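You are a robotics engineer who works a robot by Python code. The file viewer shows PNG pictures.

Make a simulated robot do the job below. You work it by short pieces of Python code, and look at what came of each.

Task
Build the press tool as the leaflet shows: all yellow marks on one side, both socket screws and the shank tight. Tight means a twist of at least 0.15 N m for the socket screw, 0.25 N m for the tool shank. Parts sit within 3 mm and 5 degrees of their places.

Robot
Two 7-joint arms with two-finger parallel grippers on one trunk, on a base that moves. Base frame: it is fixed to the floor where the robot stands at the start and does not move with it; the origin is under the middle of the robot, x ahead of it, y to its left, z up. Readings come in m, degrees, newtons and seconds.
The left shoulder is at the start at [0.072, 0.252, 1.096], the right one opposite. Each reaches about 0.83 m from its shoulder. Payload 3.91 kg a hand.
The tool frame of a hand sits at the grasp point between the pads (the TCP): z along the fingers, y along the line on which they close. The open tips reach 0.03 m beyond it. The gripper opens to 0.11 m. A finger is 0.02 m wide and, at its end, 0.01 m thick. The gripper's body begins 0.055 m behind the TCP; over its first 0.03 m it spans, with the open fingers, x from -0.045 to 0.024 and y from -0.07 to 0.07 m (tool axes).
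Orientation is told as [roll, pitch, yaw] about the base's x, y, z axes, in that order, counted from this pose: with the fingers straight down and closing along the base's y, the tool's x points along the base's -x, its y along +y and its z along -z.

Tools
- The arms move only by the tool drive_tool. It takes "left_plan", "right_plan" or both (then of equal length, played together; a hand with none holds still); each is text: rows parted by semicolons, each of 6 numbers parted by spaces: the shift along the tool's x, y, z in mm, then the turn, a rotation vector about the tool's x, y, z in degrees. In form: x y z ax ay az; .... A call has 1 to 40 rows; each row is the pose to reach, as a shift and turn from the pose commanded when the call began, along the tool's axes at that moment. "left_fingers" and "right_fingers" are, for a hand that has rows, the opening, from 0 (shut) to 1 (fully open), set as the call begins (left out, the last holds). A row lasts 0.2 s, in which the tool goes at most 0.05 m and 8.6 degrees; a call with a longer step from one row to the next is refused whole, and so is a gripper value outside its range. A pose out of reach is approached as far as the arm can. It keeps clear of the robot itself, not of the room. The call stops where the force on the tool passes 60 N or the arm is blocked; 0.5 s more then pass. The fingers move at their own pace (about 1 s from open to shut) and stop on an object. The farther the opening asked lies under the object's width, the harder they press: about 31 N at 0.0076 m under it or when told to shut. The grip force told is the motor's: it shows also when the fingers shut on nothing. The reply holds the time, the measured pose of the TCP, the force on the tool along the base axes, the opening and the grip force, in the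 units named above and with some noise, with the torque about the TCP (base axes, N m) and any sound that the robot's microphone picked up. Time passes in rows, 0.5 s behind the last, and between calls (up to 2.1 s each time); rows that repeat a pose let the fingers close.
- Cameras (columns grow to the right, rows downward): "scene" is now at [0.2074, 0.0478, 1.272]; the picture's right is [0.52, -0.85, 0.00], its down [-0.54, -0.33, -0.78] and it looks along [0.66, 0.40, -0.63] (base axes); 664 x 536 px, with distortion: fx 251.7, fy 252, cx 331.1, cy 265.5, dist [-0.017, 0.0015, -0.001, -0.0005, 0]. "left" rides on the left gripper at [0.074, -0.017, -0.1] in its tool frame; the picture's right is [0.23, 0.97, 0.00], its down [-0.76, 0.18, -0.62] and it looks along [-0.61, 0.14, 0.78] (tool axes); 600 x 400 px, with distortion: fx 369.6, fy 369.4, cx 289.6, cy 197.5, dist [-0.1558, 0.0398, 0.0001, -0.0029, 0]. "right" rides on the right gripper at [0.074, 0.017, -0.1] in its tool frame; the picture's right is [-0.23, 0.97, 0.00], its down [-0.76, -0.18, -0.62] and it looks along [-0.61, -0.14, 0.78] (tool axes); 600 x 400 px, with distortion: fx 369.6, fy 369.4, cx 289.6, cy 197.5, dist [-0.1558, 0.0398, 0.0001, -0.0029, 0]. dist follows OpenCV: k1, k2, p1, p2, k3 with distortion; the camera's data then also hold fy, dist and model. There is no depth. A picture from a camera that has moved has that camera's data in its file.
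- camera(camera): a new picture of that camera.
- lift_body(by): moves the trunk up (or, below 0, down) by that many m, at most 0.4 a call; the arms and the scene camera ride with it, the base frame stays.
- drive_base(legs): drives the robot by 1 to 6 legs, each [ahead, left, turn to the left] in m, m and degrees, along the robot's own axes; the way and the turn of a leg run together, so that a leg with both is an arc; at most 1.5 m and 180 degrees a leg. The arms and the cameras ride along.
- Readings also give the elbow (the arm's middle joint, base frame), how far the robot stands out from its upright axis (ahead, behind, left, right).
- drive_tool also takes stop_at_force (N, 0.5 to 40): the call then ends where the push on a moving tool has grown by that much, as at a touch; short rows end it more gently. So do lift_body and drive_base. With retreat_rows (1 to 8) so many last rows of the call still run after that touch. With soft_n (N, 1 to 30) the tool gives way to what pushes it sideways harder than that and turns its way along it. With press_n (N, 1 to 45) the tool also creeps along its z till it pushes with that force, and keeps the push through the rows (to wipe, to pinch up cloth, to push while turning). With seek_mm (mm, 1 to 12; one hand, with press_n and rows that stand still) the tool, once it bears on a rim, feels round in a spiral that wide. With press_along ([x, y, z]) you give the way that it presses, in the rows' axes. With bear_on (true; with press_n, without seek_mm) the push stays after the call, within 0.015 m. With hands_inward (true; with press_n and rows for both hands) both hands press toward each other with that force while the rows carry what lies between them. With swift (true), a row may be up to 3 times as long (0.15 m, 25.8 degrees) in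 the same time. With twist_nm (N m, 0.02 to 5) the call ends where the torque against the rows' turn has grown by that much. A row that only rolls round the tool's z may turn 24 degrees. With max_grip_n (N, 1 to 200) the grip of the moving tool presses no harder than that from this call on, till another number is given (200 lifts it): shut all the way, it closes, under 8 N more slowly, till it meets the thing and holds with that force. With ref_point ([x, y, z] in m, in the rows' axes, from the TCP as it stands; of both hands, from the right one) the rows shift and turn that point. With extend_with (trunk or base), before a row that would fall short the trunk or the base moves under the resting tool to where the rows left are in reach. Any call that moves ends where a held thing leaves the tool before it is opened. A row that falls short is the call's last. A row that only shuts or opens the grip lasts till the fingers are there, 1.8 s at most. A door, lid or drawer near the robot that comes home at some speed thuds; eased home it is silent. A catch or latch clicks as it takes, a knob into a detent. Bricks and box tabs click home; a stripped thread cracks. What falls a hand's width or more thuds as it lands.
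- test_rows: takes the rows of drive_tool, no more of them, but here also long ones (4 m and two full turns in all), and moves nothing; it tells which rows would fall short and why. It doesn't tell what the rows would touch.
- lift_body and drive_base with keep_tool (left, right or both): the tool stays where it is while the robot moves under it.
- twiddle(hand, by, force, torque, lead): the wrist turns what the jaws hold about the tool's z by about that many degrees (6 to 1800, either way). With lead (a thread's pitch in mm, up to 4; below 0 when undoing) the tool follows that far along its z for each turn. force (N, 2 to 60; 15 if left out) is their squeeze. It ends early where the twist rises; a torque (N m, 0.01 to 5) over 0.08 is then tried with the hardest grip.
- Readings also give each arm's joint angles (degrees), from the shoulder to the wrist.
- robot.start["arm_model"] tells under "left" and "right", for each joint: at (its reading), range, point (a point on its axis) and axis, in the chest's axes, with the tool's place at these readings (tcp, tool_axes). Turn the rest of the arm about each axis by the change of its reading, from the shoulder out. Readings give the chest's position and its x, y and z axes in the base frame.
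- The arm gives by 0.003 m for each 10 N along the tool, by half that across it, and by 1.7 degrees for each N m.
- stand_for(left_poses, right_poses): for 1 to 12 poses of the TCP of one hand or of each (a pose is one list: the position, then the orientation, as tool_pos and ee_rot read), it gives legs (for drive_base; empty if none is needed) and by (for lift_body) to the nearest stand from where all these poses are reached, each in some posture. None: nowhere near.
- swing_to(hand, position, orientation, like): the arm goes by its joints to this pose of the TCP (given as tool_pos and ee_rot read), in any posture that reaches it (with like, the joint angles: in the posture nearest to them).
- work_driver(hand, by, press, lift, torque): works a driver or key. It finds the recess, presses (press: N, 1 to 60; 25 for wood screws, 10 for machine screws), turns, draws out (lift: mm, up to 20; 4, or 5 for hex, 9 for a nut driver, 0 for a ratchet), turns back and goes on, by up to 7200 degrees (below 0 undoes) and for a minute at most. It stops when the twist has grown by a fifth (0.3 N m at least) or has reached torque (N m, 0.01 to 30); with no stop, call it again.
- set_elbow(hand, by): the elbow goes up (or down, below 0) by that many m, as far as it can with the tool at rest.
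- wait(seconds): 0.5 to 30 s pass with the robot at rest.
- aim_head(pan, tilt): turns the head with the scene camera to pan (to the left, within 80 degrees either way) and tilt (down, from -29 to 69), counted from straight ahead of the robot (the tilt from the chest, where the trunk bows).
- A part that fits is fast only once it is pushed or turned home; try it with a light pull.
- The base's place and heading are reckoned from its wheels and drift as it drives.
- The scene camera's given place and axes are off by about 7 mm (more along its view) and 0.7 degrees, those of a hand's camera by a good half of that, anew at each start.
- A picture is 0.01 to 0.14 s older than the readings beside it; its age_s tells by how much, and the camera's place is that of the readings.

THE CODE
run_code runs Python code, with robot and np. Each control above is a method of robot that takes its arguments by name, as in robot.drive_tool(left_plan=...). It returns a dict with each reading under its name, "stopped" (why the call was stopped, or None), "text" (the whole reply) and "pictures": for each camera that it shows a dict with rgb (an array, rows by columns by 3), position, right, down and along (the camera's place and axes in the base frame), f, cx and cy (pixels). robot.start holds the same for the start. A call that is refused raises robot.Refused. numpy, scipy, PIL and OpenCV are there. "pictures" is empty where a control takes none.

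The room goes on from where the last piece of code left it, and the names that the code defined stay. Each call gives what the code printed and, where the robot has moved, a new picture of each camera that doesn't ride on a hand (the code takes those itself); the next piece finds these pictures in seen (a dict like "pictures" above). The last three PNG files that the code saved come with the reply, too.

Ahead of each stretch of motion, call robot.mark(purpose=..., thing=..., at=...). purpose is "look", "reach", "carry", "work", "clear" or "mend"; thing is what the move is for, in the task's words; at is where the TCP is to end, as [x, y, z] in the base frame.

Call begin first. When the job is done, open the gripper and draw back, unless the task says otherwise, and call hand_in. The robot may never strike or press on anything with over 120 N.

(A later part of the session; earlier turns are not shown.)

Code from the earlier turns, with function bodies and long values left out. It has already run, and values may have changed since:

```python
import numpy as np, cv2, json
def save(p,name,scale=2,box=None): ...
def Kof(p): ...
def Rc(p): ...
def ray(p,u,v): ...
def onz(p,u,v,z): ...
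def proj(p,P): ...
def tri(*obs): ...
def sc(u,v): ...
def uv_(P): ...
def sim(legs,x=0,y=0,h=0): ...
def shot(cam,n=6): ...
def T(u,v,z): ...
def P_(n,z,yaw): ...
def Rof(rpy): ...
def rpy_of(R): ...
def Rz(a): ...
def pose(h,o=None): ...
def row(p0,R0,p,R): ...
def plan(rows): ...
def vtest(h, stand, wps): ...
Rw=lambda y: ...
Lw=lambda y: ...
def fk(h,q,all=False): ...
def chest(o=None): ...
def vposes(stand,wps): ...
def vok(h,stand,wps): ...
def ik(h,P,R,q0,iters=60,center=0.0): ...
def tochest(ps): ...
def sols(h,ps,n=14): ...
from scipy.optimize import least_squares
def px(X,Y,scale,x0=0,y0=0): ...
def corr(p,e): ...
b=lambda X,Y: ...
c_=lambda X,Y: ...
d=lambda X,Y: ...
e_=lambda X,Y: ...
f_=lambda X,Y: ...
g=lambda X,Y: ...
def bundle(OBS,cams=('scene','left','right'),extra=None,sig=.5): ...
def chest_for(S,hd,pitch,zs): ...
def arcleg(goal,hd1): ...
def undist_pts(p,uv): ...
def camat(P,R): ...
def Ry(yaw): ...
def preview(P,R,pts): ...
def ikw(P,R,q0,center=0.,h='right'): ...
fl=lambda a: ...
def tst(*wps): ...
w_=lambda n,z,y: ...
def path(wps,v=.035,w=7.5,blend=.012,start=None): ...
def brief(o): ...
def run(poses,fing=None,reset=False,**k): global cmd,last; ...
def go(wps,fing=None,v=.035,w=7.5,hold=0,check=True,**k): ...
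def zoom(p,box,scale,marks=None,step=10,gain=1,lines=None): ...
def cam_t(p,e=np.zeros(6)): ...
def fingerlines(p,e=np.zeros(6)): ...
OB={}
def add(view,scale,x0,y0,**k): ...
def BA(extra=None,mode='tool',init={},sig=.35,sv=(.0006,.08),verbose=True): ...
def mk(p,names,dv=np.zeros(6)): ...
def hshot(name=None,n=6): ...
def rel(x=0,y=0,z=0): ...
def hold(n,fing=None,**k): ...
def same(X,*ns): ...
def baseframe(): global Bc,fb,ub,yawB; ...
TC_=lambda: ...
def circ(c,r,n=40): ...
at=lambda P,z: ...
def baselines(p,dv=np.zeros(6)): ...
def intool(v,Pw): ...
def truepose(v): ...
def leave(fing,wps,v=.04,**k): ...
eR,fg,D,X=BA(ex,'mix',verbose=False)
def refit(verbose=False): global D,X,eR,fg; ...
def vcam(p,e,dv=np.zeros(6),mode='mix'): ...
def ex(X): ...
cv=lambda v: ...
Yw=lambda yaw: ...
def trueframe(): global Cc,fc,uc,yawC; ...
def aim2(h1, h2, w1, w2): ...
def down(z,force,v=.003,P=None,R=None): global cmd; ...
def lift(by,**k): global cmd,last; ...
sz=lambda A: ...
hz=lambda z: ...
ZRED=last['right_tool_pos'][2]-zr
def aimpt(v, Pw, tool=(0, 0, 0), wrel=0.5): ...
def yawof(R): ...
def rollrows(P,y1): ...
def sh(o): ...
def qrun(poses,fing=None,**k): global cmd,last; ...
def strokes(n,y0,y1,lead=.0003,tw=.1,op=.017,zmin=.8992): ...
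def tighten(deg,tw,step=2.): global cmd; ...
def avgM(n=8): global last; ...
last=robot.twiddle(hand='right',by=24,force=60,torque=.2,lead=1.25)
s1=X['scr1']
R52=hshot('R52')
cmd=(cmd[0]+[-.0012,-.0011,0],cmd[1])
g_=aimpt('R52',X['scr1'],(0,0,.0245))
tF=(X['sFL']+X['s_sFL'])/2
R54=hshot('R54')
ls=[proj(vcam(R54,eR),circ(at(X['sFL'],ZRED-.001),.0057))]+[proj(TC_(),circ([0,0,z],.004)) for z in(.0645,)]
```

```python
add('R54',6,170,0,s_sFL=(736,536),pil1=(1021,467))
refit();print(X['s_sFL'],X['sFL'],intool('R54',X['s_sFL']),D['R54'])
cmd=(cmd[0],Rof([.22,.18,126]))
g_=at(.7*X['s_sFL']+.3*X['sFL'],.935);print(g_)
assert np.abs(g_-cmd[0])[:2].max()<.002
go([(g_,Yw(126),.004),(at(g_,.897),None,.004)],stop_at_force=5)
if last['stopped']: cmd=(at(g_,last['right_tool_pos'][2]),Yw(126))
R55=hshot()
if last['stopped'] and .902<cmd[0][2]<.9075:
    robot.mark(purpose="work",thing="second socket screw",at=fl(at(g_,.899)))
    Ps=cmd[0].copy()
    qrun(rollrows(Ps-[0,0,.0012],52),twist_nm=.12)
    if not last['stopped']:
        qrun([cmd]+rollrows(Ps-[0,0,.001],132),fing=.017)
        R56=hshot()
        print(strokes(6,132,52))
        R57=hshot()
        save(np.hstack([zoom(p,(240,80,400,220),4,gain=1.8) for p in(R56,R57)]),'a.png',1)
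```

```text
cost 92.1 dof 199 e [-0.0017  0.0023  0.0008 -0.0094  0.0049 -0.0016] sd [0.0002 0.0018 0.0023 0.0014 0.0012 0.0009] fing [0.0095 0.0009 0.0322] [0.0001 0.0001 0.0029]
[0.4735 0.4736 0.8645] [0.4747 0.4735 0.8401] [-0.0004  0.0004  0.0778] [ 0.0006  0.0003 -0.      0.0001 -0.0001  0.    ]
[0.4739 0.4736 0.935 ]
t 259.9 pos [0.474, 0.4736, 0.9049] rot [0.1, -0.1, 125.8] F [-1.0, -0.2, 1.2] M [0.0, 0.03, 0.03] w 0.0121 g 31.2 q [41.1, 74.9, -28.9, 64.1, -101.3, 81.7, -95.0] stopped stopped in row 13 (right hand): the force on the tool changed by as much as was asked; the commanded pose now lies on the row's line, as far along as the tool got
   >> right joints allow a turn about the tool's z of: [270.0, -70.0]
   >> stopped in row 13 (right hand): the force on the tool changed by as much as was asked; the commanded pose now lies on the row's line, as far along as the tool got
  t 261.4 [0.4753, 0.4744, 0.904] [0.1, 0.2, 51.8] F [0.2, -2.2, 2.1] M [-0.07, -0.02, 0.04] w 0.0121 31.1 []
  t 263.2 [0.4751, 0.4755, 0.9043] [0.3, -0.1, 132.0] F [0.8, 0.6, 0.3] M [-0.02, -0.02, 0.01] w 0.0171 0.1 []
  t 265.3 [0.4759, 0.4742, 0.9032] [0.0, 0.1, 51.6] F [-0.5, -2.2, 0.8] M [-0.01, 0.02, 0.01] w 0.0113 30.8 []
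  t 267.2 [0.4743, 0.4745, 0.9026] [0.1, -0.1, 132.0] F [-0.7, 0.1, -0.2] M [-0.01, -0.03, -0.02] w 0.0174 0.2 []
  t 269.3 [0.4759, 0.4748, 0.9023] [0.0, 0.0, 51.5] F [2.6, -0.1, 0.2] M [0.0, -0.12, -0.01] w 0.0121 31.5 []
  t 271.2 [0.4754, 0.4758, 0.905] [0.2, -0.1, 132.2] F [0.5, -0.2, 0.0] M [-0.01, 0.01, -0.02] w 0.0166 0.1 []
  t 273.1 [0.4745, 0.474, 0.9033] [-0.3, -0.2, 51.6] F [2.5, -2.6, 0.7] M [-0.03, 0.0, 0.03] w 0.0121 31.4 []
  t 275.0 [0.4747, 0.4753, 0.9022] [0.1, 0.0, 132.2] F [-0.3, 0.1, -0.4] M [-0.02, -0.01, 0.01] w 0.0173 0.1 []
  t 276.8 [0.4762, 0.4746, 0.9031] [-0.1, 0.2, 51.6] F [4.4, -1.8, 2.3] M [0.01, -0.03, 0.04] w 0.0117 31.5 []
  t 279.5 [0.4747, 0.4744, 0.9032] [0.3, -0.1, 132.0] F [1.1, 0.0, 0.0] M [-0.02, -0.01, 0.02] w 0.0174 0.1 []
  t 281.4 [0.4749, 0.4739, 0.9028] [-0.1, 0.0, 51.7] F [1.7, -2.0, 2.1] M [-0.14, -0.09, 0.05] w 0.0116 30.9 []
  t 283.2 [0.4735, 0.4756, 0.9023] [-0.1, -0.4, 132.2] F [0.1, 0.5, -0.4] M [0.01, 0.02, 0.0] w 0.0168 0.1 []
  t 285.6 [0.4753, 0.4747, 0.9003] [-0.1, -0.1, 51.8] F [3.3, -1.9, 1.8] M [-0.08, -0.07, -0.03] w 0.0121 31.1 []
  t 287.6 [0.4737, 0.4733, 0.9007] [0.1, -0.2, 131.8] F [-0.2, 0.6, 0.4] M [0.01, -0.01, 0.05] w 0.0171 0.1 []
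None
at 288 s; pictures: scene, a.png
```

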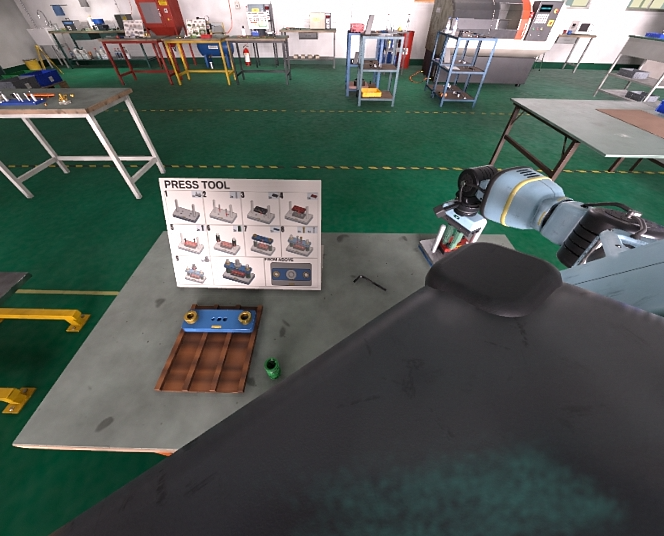

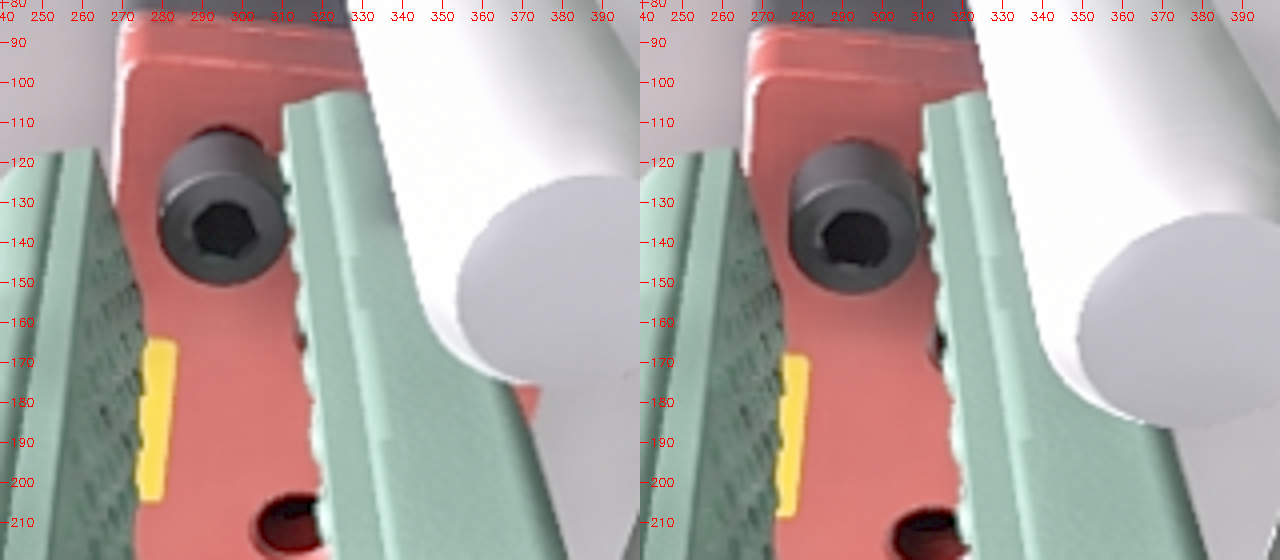

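```python
cmd0=cmd
_strokes_shift=np.array([.0003,-.0003,0])
cmd=(cmd[0],cmd[1])
def strokes(n,y0,y1,lead=.0003,tw=.1,op=.017,zmin=.8992,sft=np.zeros(3),log=None):
    for i in range(n):
        P=cmd[0].copy()+(sft if i==0 else 0);P[2]=max(P[2]-lead,zmin)
        qrun([cmd]+rollrows(P-[0,0,.0004],y1),fing=0.,twist_nm=tw)
        if last['stopped'] or abs(last['right_torque'][2])>.085 or np.linalg.norm(last['right_force'])>14: return i
        if log is not None: log.append(('shut',last['right_torque'][2]))
        qrun([cmd]+rollrows(P,y0),fing=op)
        if log is not None: log.append(('open',last['right_torque'][2]))
        if last['stopped'] or np.linalg.norm(last['right_force'])>8: return i
    return None
LG=[]
print(strokes(17,132,52,zmin=.8987,sft=_strokes_shift,log=LG))
for k in('shut','open'): a_=np.array([m for n,m in LG if n==k]);print(k,a_.mean(),a_.std())
R58=hshot();save(zoom(R58,(240,80,400,220),6,gain=1.8),'a.png',1)
```

```text
t 289.5 [0.4759, 0.4748, 0.9012] [0.0, 0.0, 51.7] F [1.0, -1.6, 0.2] M [-0.04, 0.03, 0.02] w 0.0119 30.4 []
  t 291.3 [0.4745, 0.4747, 0.9017] [0.1, 0.0, 131.8] F [-0.6, -1.0, 0.0] M [0.01, 0.03, 0.03] w 0.0167 0.0 []
  t 293.1 [0.4746, 0.4744, 0.9015] [0.0, 0.1, 51.6] F [0.7, -2.4, 0.1] M [0.0, 0.05, 0.02] w 0.0116 30.7 []
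  t 295.0 [0.4743, 0.4746, 0.9016] [0.0, -0.3, 131.9] F [0.0, 1.3, 0.0] M [0.02, 0.04, -0.01] w 0.0167 0.0 []
  t 296.9 [0.4743, 0.4742, 0.9011] [0.1, -0.2, 51.6] F [3.4, -0.7, 3.0] M [-0.02, 0.01, 0.02] w 0.0122 30.6 []
  t 299.2 [0.4749, 0.4751, 0.901] [0.2, -0.3, 132.0] F [0.6, -0.6, 0.6] M [-0.02, 0.02, -0.02] w 0.0174 0.0 []
  t 301.2 [0.4757, 0.4741, 0.9013] [0.1, -0.2, 51.7] F [2.8, 1.5, -0.3] M [0.03, -0.01, 0.03] w 0.0114 31.3 []
  t 302.9 [0.4758, 0.475, 0.9007] [0.0, -0.2, 131.9] F [-0.2, 0.4, 0.0] M [-0.02, -0.01, -0.01] w 0.0168 0.0 []
  t 304.7 [0.4741, 0.4741, 0.9007] [0.1, -0.1, 51.5] F [3.7, -1.3, 3.2] M [-0.05, 0.0, 0.03] w 0.0118 31.4 []
  t 307.4 [0.4743, 0.4739, 0.901] [0.3, -0.2, 131.9] F [0.1, 0.7, -0.3] M [-0.01, 0.02, 0.02] w 0.0168 0.1 []
  t 309.3 [0.4744, 0.4744, 0.9012] [0.1, -0.2, 51.7] F [0.1, 0.6, 0.7] M [-0.01, 0.0, 0.01] w 0.012 30.8 []
  t 311.0 [0.4739, 0.4749, 0.901] [-0.2, -0.1, 132.2] F [0.9, -1.2, -0.1] M [0.02, 0.01, -0.02] w 0.0172 0.0 []
  t 312.8 [0.4745, 0.4746, 0.9008] [-0.1, -0.2, 51.9] F [-0.1, -0.4, 0.1] M [-0.03, 0.04, -0.02] w 0.0114 30.9 []
  t 314.7 [0.4743, 0.4744, 0.9007] [0.0, -0.3, 131.9] F [-0.4, -0.1, 0.5] M [-0.02, 0.0, -0.01] w 0.0167 0.1 []
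  t 316.5 [0.4751, 0.4746, 0.9003] [0.0, -0.1, 52.0] F [1.2, -2.7, 1.4] M [-0.04, 0.03, 0.03] w 0.0117 31.0 []
  t 318.4 [0.475, 0.4735, 0.8994] [0.2, 0.0, 132.2] F [-0.1, -0.6, 0.8] M [0.03, -0.01, -0.04] w 0.0167 0.1 []
  t 320.2 [0.475, 0.4736, 0.8991] [0.1, 0.1, 51.9] F [1.6, -2.4, 0.6] M [0.05, 0.01, 0.03] w 0.0122 31.3 []
  t 322.1 [0.4741, 0.4737, 0.8996] [-0.2, -0.1, 131.8] F [-1.0, -0.3, -0.6] M [-0.02, 0.0, -0.02] w 0.0169 0.2 []
  t 324.0 [0.4747, 0.4737, 0.8985] [0.1, 0.2, 51.7] F [1.0, -1.8, 2.0] M [-0.02, 0.01, 0.02] w 0.0113 30.9 []
  t 326.1 [0.4747, 0.4736, 0.8985] [0.3, 0.0, 131.9] F [-0.1, 0.0, 0.6] M [0.01, -0.02, 0.01] w 0.0173 0.0 []
  t 327.9 [0.4746, 0.4734, 0.8981] [0.1, 0.1, 51.7] F [1.1, -2.9, -0.2] M [-0.02, 0.05, 0.0] w 0.0116 31.1 []
  t 329.8 [0.4746, 0.4749, 0.8993] [-0.1, -0.1, 132.0] F [1.4, -0.5, 0.3] M [0.0, 0.02, -0.02] w 0.0169 0.1 []
  t 331.7 [0.4753, 0.4741, 0.8986] [0.1, -0.4, 51.7] F [2.9, 0.7, 3.1] M [0.0, -0.02, 0.04] w 0.0122 31.2 []
  t 334.0 [0.4757, 0.4755, 0.8977] [-0.3, 0.1, 132.0] F [0.3, -0.2, 0.3] M [0.02, -0.01, -0.05] w 0.0171 0.0 []
  t 335.9 [0.4751, 0.4741, 0.8987] [0.0, -0.3, 51.5] F [3.7, 1.9, 0.8] M [-0.02, -0.04, 0.03] w 0.0119 31.2 []
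  t 337.8 [0.4748, 0.4736, 0.8983] [-0.1, -0.2, 131.9] F [0.0, -0.4, -0.4] M [0.03, 0.01, -0.02] w 0.0168 0.1 []
  t 339.5 [0.4753, 0.4738, 0.8985] [0.0, -0.1, 92.7] F [0.2, -0.1, 0.7] M [0.01, 0.01, -0.03] w 0.0117 30.8 ['stopped in row 5 (right hand): the torque grew by the amount asked; the commanded pose is now the measured one']
13
shut 0.02 0.015191090506254999
open -0.012307692307692308 0.02117830753528647
at 339 s; pictures: scene, a.png
```

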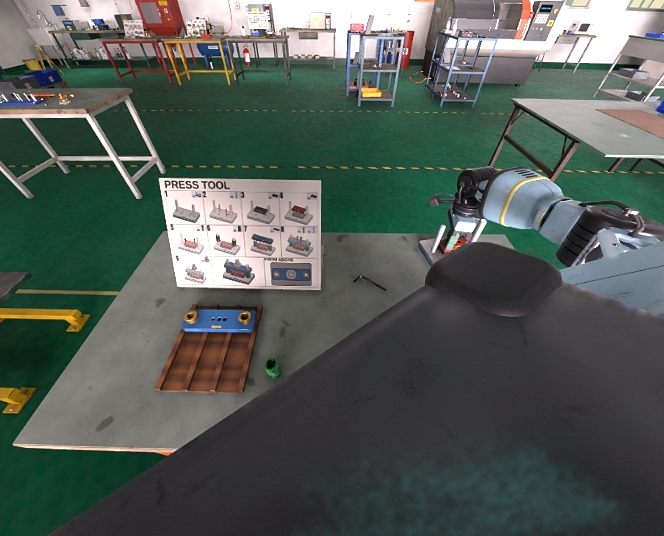

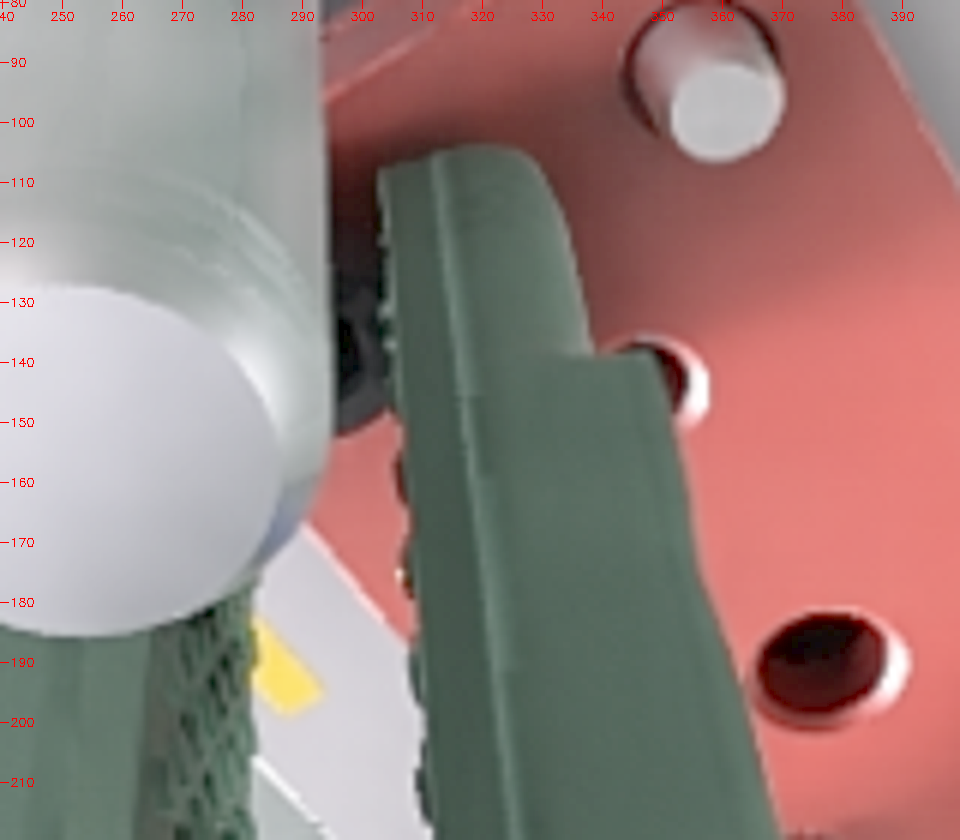

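```python
cmd=pose('right');prof=[]
for i in range(19):
    P,R=cmd;cmd=(P,R@Rz(2))
    last=robot.drive_tool(right_plan='0 0 0 0 0 2')
    prof.append((last['clock'],last['right_ee_rot'][2],last['right_torque'][2],last['right_grip_width'],last['right_force']));print(prof[-1])
```

```text
(340.1, 91.0, 0.1, 0.0117, [0.1, -0.7, 0.2])
(340.7, 88.9, 0.08, 0.0117, [-0.6, 0.2, 2.4])
(341.2, 87.0, 0.09, 0.0117, [-1.8, 0.5, 3.2])
(341.6, 85.2, 0.09, 0.0117, [-0.1, 1.1, 3.2])
(342.0, 83.1, 0.1, 0.0118, [-2.2, 1.2, 2.4])
(342.4, 80.8, 0.08, 0.0118, [-0.7, 1.2, 0.6])
(342.9, 79.1, 0.12, 0.0118, [-1.4, -1.0, 0.8])
(343.3, 77.2, 0.12, 0.0118, [-1.0, -0.9, 0.9])
(343.8, 74.9, 0.1, 0.0119, [-0.7, -0.6, 0.2])
(344.2, 73.1, 0.16, 0.0119, [-0.6, 0.1, -0.5])
(344.6, 71.2, 0.15, 0.0119, [-0.1, -0.2, 0.0])
(345.0, 69.3, 0.17, 0.012, [-0.2, 0.0, 0.4])
(345.5, 67.0, 0.17, 0.012, [-0.1, -0.9, -0.5])
(346.0, 65.1, 0.18, 0.012, [0.2, 0.4, -0.3])
(346.4, 63.0, 0.19, 0.012, [0.1, -0.5, 0.4])
(346.9, 61.2, 0.18, 0.012, [1.6, -0.1, 0.2])
(347.5, 59.0, 0.16, 0.0121, [0.2, -1.2, 0.2])
(347.9, 57.1, 0.17, 0.0121, [0.6, -1.8, -0.7])
(348.3, 55.0, 0.13, 0.0121, [-0.1, 0.2, 0.4])
at 348 s; pictures: scene
```

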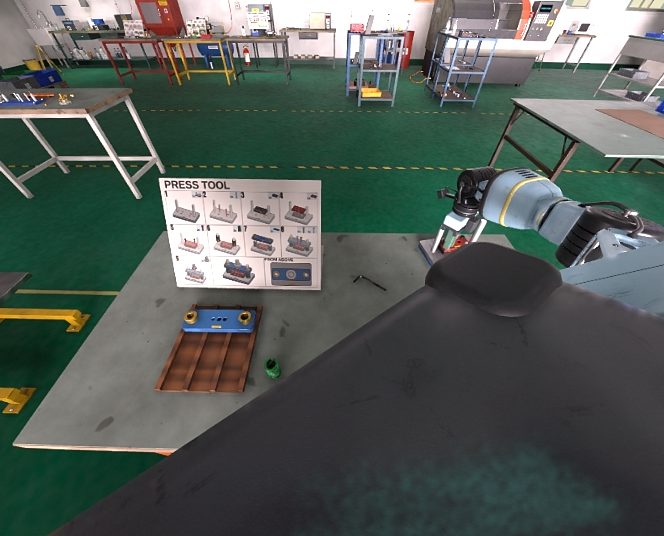

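```python
zt_=X['k1'][2]
for zz in(.868,.873,.878):
    P=onz(cv('R23'),*OB['spr1']['R23'],zz);b_=proj(cv('R23'),circ(at(P,zt_),.014));t_=proj(cv('R23'),circ(P,.014))
    print(zz,P,'bottom edge v',b_[:,1].min(),'seen',px(0,744,5)[1],'width',np.ptp(t_[:,0]),(671-475)/5)
SP1=onz(cv('R23'),*OB['spr1']['R23'],.873)
robot.mark(purpose="clear",thing="second socket screw",at=fl(at(tF+.06*fc,.985)))
leave(.018,[(at(cmd[0],.915),Yw(70),.012),(at(cmd[0]+.004*uc,.95),Yw(92),.025),(at(tF+.06*fc-.012*uc,.985),Yw(104))])
R59=hshot('R59');save(zoom(R59,(280,0,520,200),6,gain=1.3),'b.png',1)
robot.mark(purpose="reach",thing="first spring",at=fl(at(SP1,.886)))
go([(T(.03,.1,.985),Ry(-90)),(T(.12,-.08,.97),None),(at(SP1,.935),None,.03),(at(SP1,.925),None,.008)],fing=.046,v=.045)
R60=hshot('R60');save(zoom(R60,(200,20,400,200),6),'a.png',1)
```

```text
0.868 [0.9543 0.077  0.868 ] bottom edge v 146.93815860268083 seen 148.4 width 37.516277934009224 39.2
0.873 [0.9543 0.0729 0.873 ] bottom edge v 142.67693432565426 seen 148.4 width 38.41771755170453 39.2
0.878 [0.9544 0.0688 0.878 ] bottom edge v 138.34931391873408 seen 148.4 width 39.363523570031134 39.2
t 351.0 pos [0.5337, 0.4873, 0.9839] rot [-0.1, -0.1, 104.3] F [0.6, 0.2, 0.2] M [-0.02, -0.01, 0.0] w 0.0183 g 0.1 q [36.2, 98.7, -39.1, 87.5, -80.7, 72.5, -63.7] stopped None
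   >> right joints allow a turn about the tool's z of: [240.0, -100.0]
   err mm [-0.  -0.4 -1.1]
t 354.8 pos [0.9525, 0.0733, 0.9262] rot [-0.2, -0.1, 104.2] F [0.4, 0.5, -0.2] M [0.0, 0.0, -0.02] w 0.046 g 0.1 q [76.3, 25.4, -77.5, 114.5, -114.4, 99.7, 28.9] stopped None
   >> right joints allow a turn about the tool's z of: [150.0, -210.0]
   err mm [-1.8  0.4  1.2]
at 355 s; pictures: scene, b.png, a.png
```

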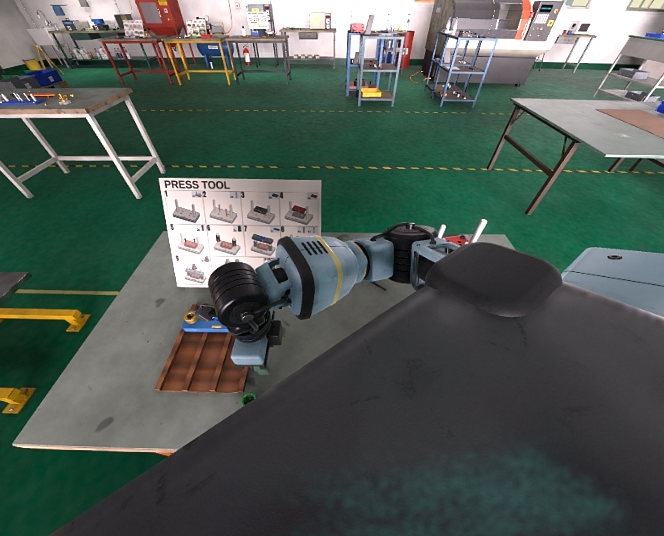

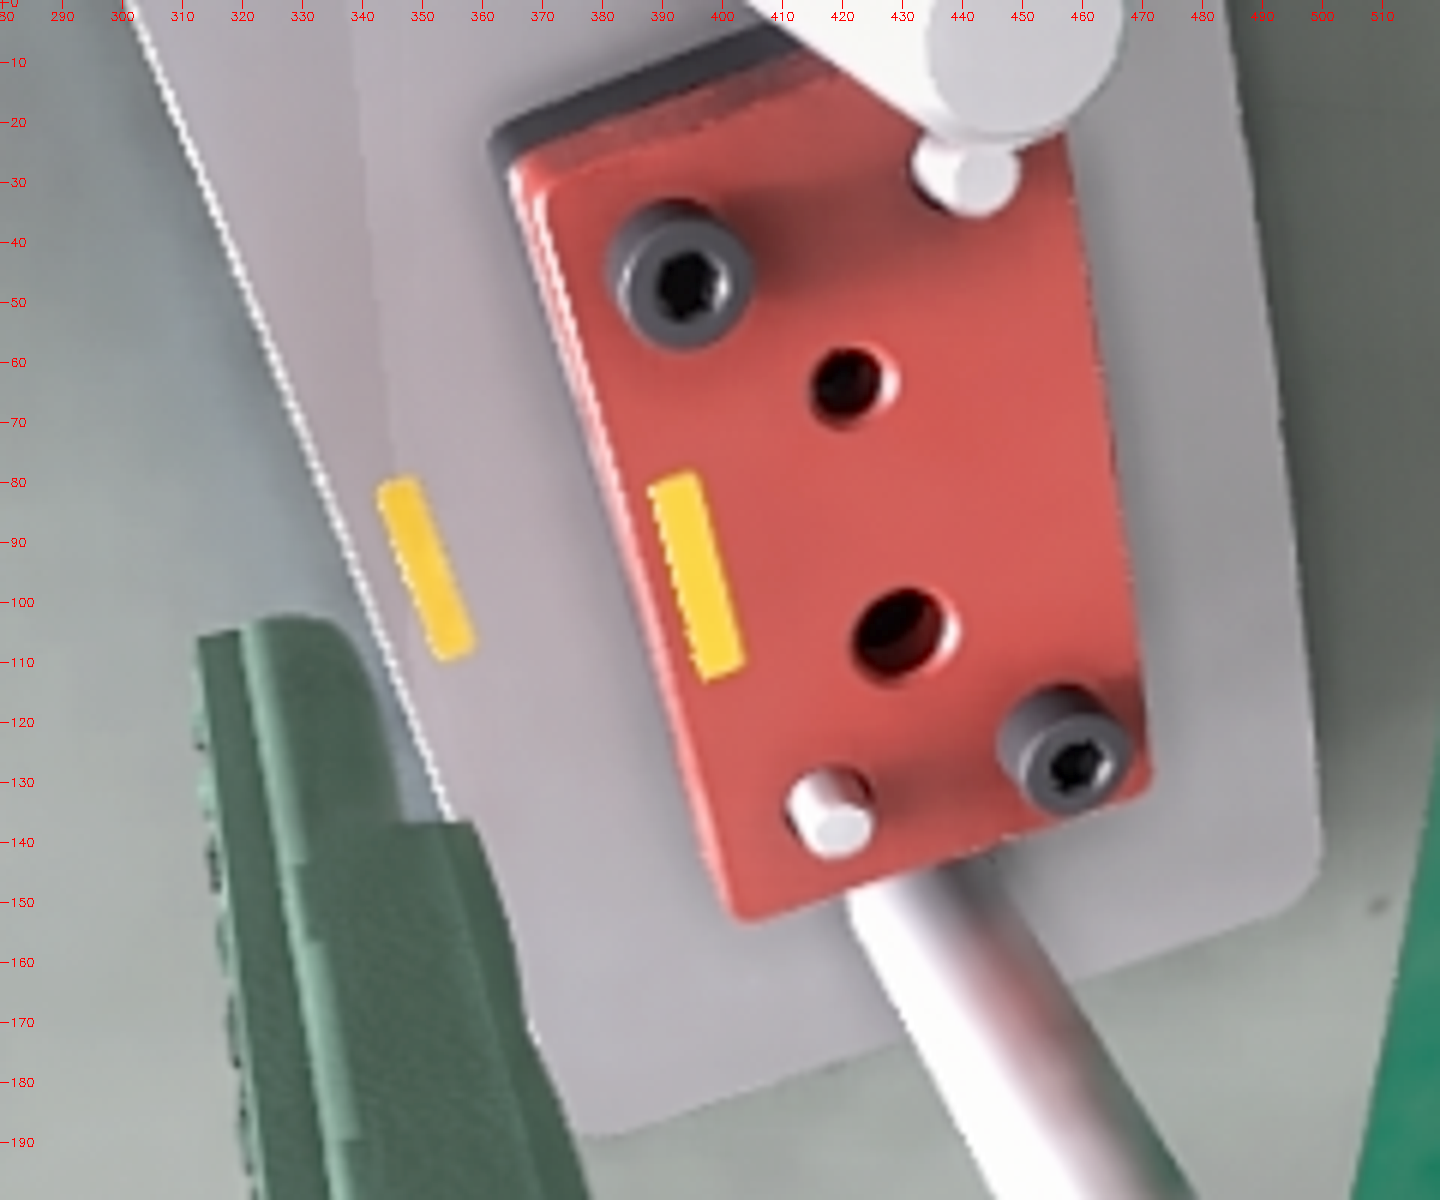

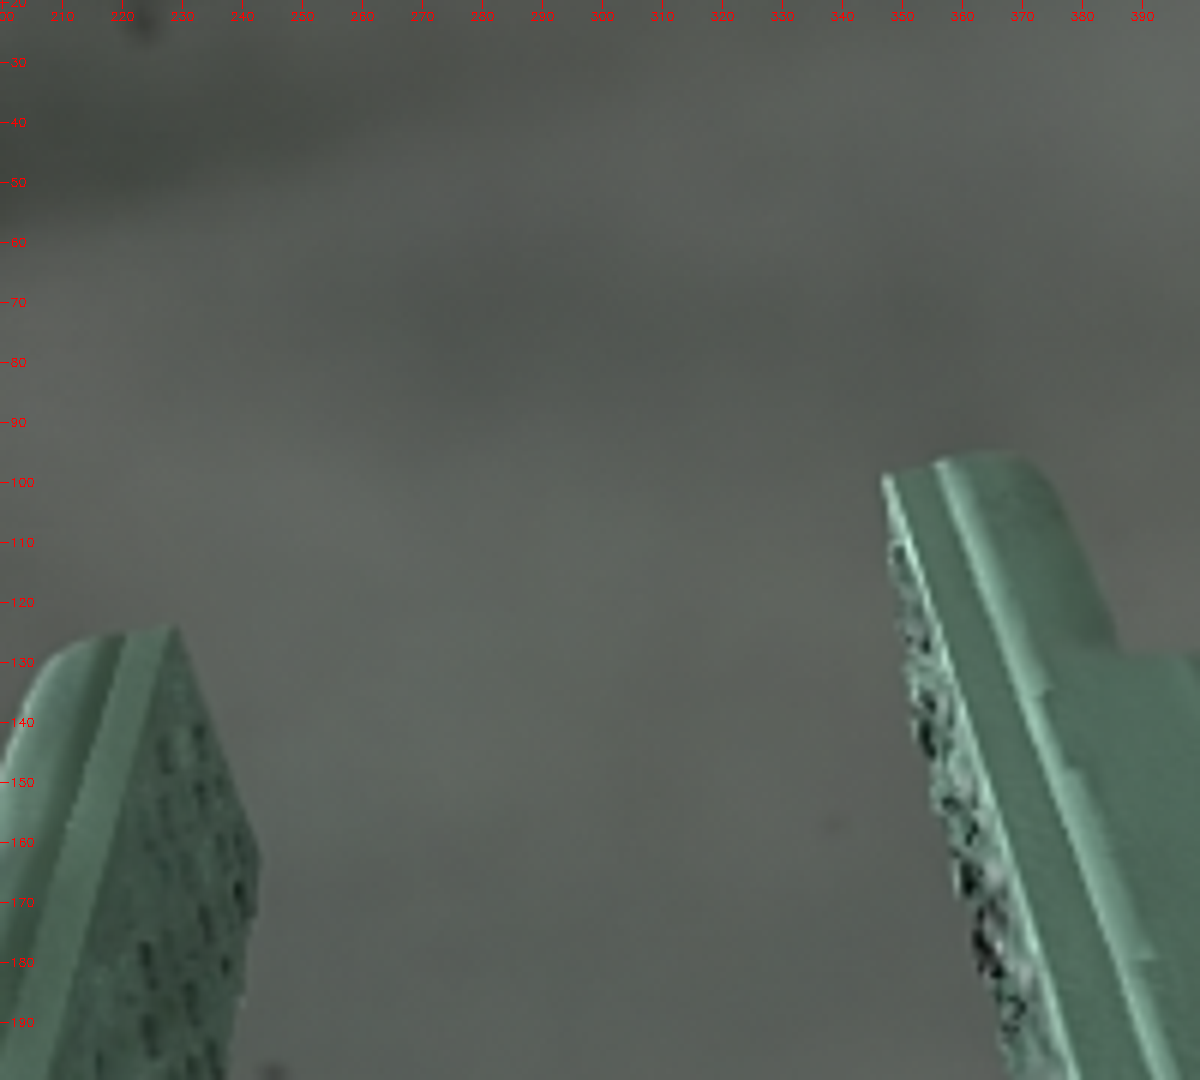

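```python
S8=shot('scene');S8['cam']='scene'
save(R60,'r.png');save(zoom(S8,(140,290,320,470),6),'s.png',1)
print(last['text'])
```

```text
clock: 354.8
left_tool_pos: [1.3277, -0.2123, 1.1898]
left_ee_rot: [0.1, -0.1, -131.0]
left_force: [0.1, 0.0, -0.2]
left_torque: [-0.02, 0.02, -0.01]
left_grip_width: 0.11
left_finger_force: 0.0
left_joint angles: [14.6, 116.8, 14.3, 120.1, 119.3, -87.1, 32.9]
left_elbow: [1.6145, -0.104, 1.3795]
right_tool_pos: [0.9525, 0.0733, 0.9262]
right_ee_rot: [-0.2, -0.1, 104.2]
right_force: [0.4, 0.5, -0.2]
right_torque: [0.0, 0.0, -0.02]
right_grip_width: 0.046
right_finger_force: 0.1
right_joint angles: [76.3, 25.4, -77.5, 114.5, -114.4, 99.7, 28.9]
right_elbow: [0.7651, 0.3141, 1.0757]
right joints allow a turn about the tool's z of: [150.0, -210.0]
trunk travel left (down, up): [-0.478, 0.036]
robot x, y, heading: [1.2464, 0.3034, -131.1]
stands out: [0.448, 0.28, 0.626, 0.433]
chest position: [1.237, 0.2952, 1.2295]
chest axes: [[-0.6324, -0.7263, -0.2693], [0.7542, -0.6566, -0.0001], [-0.1768, -0.2032, 0.963]]
head pan, tilt: [-35.0, 48.0]
at 355 s; pictures: r.png, s.png
```

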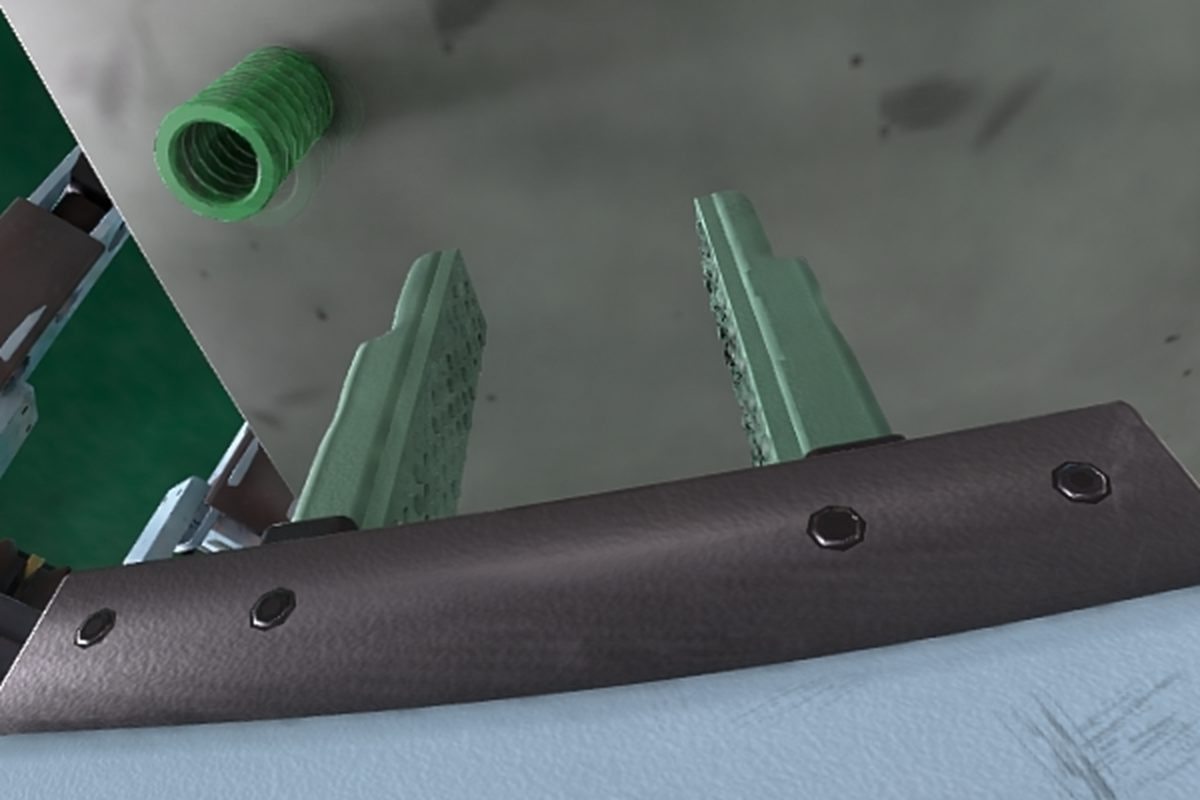

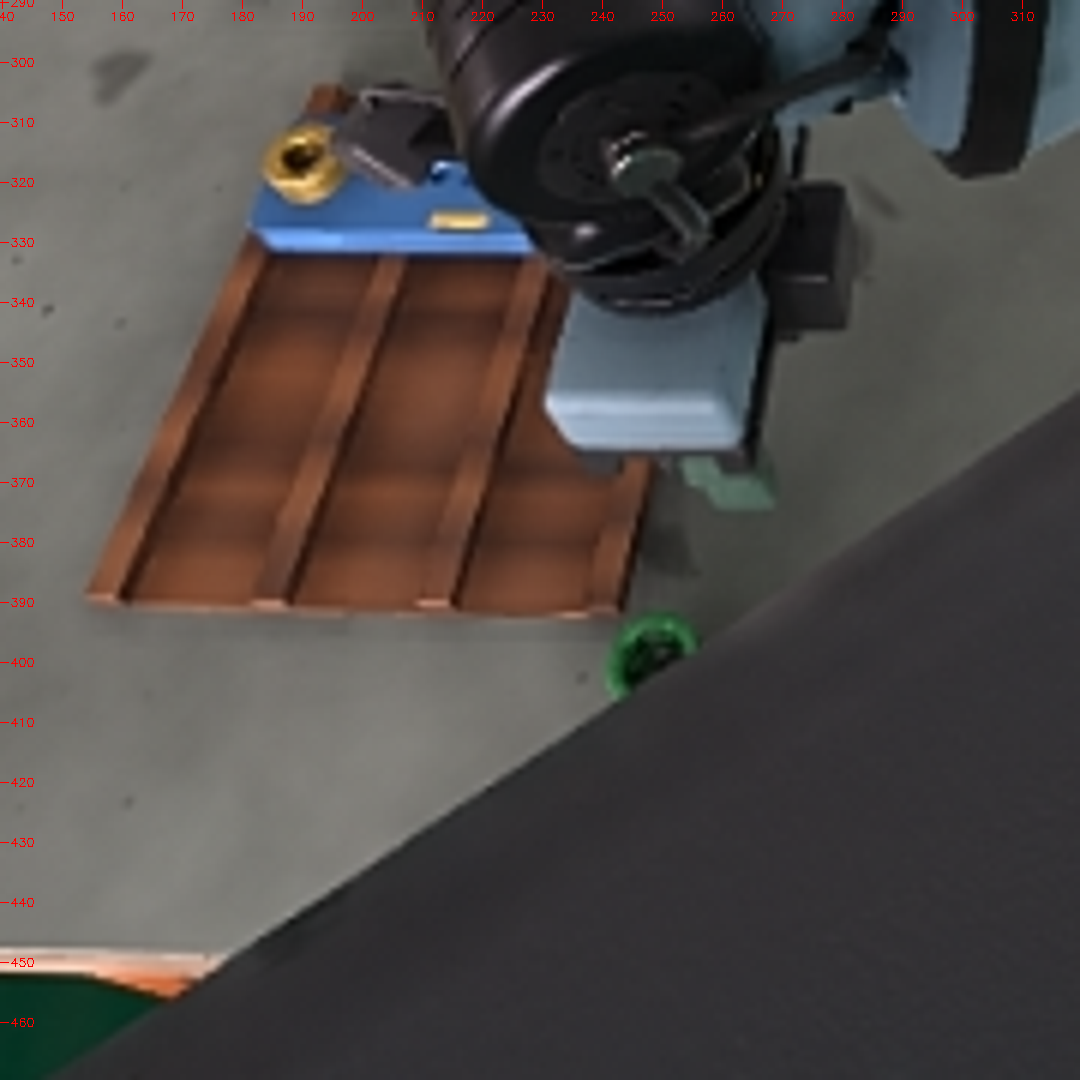

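```python
R60=hshot('R60');save(zoom(R60,(65,10,185,120),10),'a.png',1)
```

```text
at 355 s; pictures: a.png
```

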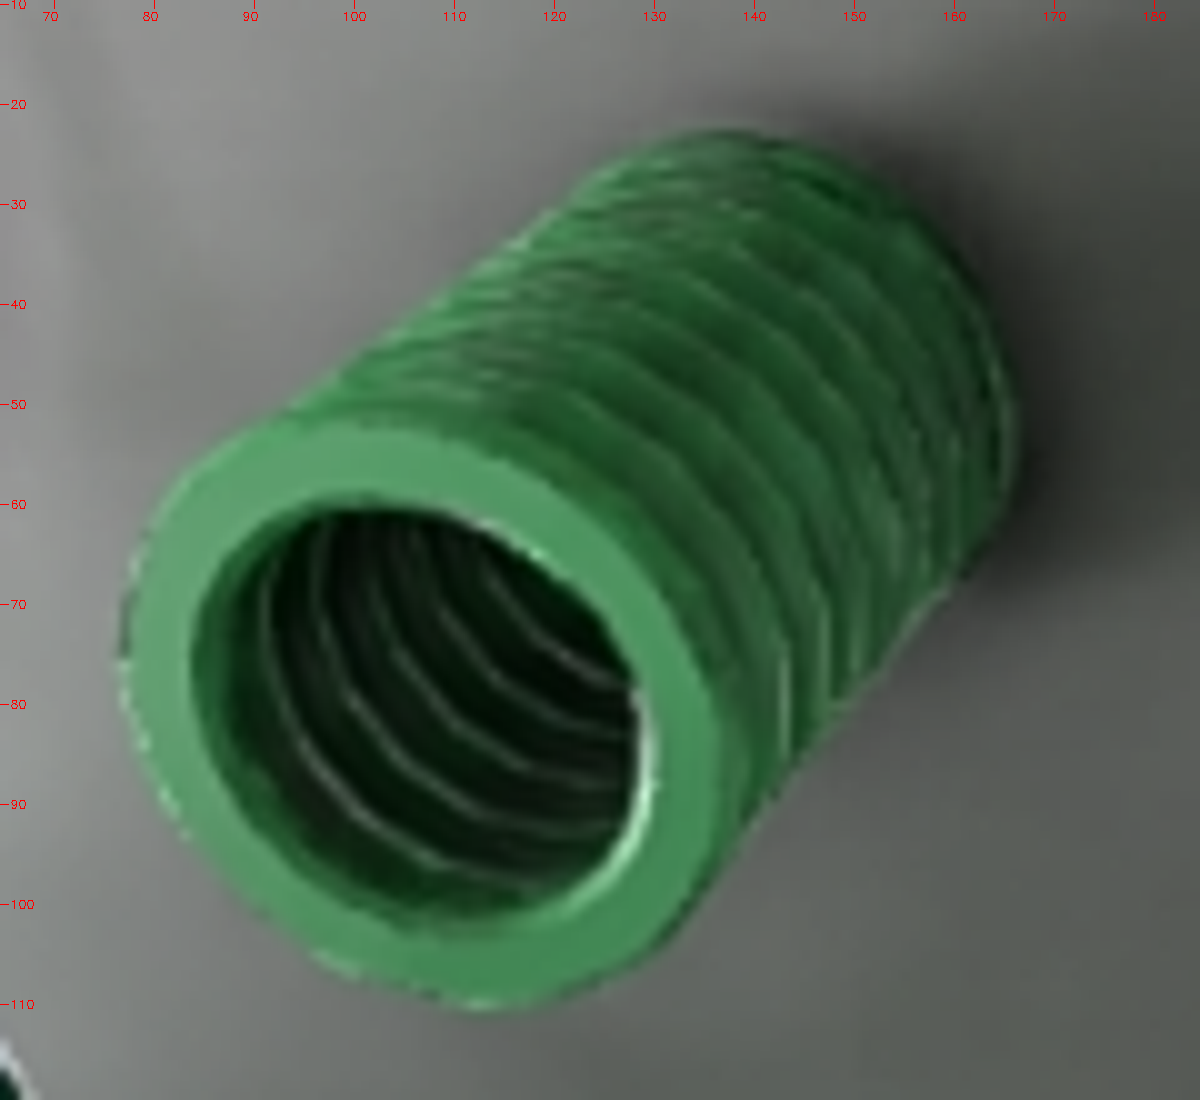

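```python
def fitcyl(q,top,bot,x0,zb=None):
    zb=zt_ if zb is None else zb
    def res(x): return [np.linalg.norm(onz(q,*p,x[2])[:2]-x[:2])-x[3] for p in top]+[np.linalg.norm(onz(q,*p,zb)[:2]-x[:2])-x[3] for p in bot]
    so=least_squares(res,x0,x_scale=.001);print(so.x,np.abs(so.fun).max());return so.x
f=lambda L:[px(*a,10,65,10) for a in L]
q_=vcam(R60,eR)
c1=fitcyl(q_,f([(118,660),(175,490),(350,418),(600,520),(722,750),(660,945),(490,1010),(250,910)]),f([(725,128),(870,178),(975,290),(1020,430)]),[1.03,.06,.868,.0145])
print(uv_(c1),[np.linalg.norm(onz(q_,*p,c1[2])[:2]-c1[:2]) for p in f([(190,660),(370,492),(655,760),(470,935)])])
tst((at(c1,.915),Ry(-90)),(at(c1,.88),Ry(-90)),(at(c1,.91),Ry(-90)),(T(.1,-.05,1.0),Ry(-90)))
```

```text
[1.0386 0.0621 0.8674 0.0144] 0.00036585757666026536
[ 0.271 -0.183] [np.float64(0.010931678628515988), np.float64(0.011048910879290597), np.float64(0.011129034567169334), np.float64(0.010624319043741962)]
every row is in reach
at 355 s; pictures: scene
```

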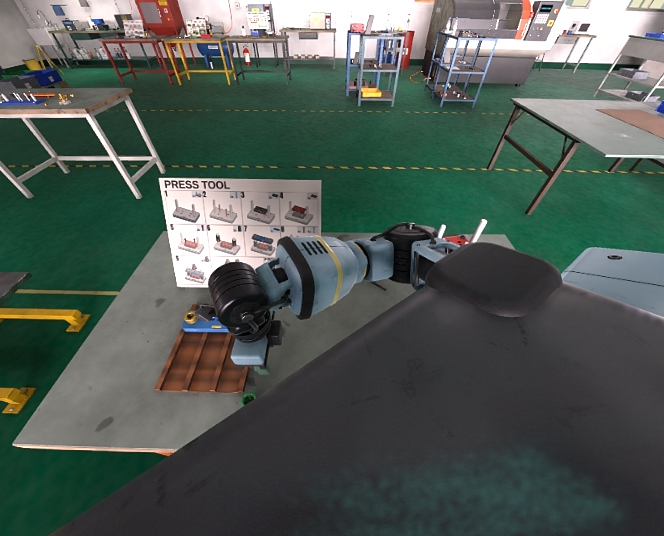

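```python
robot.mark(purpose="reach",thing="first spring",at=fl(at(c1,.882)))
go([(at(c1,.92),None,.03),(at(c1,.91),None,.008)])
R61=hshot('R61')
ls=[proj(vcam(R61,eR),circ(at(c1,z),c1[3])) for z in(c1[2],zt_)]
save(zoom(R61,(200,20,400,200),6,lines=ls),'a.png',1)
```

```text
t 356.5 pos [1.0401, 0.0629, 0.9108] rot [-0.2, 0.0, 103.8] F [0.0, 0.0, 0.1] M [0.0, -0.01, -0.02] w 0.046 g 0.1 q [76.5, 14.0, -84.8, 113.0, -116.7, 98.5, 40.9] stopped None
   >> right joints allow a turn about the tool's z of: [140.0, -220.0]
   err mm [1.5 0.8 0.8]
at 356 s; pictures: scene, a.png
```

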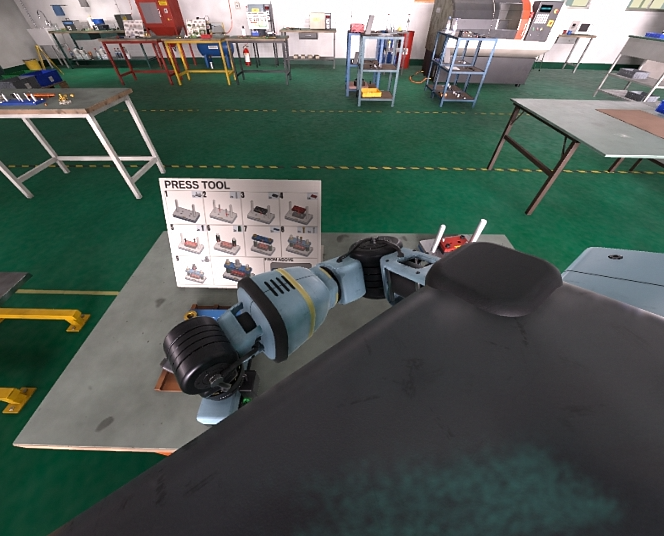

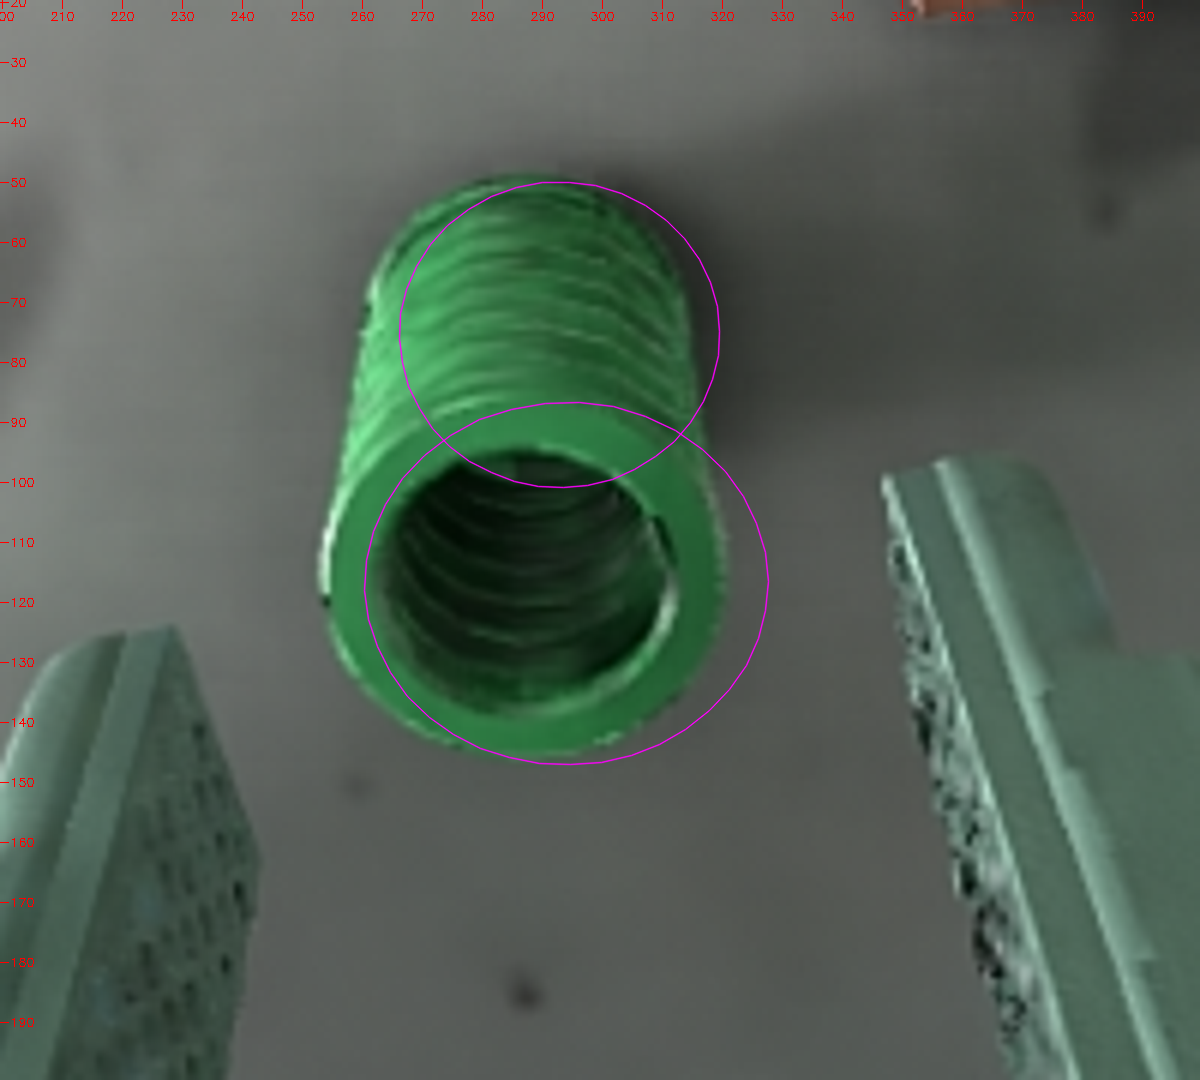

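```python
f=lambda L:[px(*a,6,200,20) for a in L]
q_=vcam(R61,eR)
c1=fitcyl(q_,f([(320,585),(375,450),(520,394),(670,450),(726,575),(670,700),(530,756),(380,710)]),f([(525,173),(420,215),(630,205)]),c1)
g_=at(c1,.8795)
go([(at(g_,.902),None,.008),(g_,None,.011)])
hold(1,0.,max_grip_n=20)
R62=hshot();save(zoom(R62,(200,40,400,220),6),'b.png',1)
robot.mark(purpose="carry",thing="first spring",at=fl(at(X['pil1'],.903)))
go([(at(g_,.905),None,.02),(T(.13,-.04,1.0),None),(T(.0,.13,1.025),Ry(-85)),(at(X['pil1'],1.025),Yw(yawC),.035),(at(X['pil1'],1.014),None,.006)],v=.042)
R63=hshot('R63')
ls=[proj(vcam(R63,eR),circ(X['pil1'],.008))]
save(zoom(R63,(200,0,440,220),6,lines=ls),'a.png',1)
```

```text
[1.0417 0.0614 0.8677 0.0144] 0.0003638924609569386
t 357.8 pos [1.042, 0.0622, 0.8797] rot [-0.2, 0.0, 103.8] F [-0.4, -0.2, -0.4] M [-0.01, 0.0, 0.0] w 0.046 g 0.0 q [74.3, 13.8, -87.4, 110.4, -120.0, 95.5, 39.6] stopped None
   >> right joints allow a turn about the tool's z of: [150.0, -220.0]
   err mm [0.3 0.8 0.2]
t 359.0 pos [1.0418, 0.0606, 0.8806] rot [-0.2, 0.0, 103.7] F [-0.1, -0.8, -0.4] M [-0.04, 0.03, 0.02] w 0.0283 g 18.6 q [74.3, 13.7, -87.3, 110.3, -119.9, 95.6, 39.6] stopped None
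   >> left_mean force: [0.08, -0.15, -0.28]
   >> right_mean force: [0.21, 0.39, 0.43]
   >> right joints allow a turn about the tool's z of: [150.0, -220.0]
   err mm [ 0.1 -0.8  1.1]
t 363.9 pos [0.4756, 0.4377, 1.0149] rot [-0.3, 0.0, 114.7] F [-0.4, -0.1, -1.8] M [-0.02, -0.01, 0.02] w 0.0283 g 18.5 q [83.2, 80.7, -66.0, 69.7, -93.9, 90.8, -77.5] stopped None
   >> right joints allow a turn about the tool's z of: [250.0, -90.0]
   err mm [-0.6  1.2  0.9]
at 364 s; pictures: scene, b.png, a.png
```

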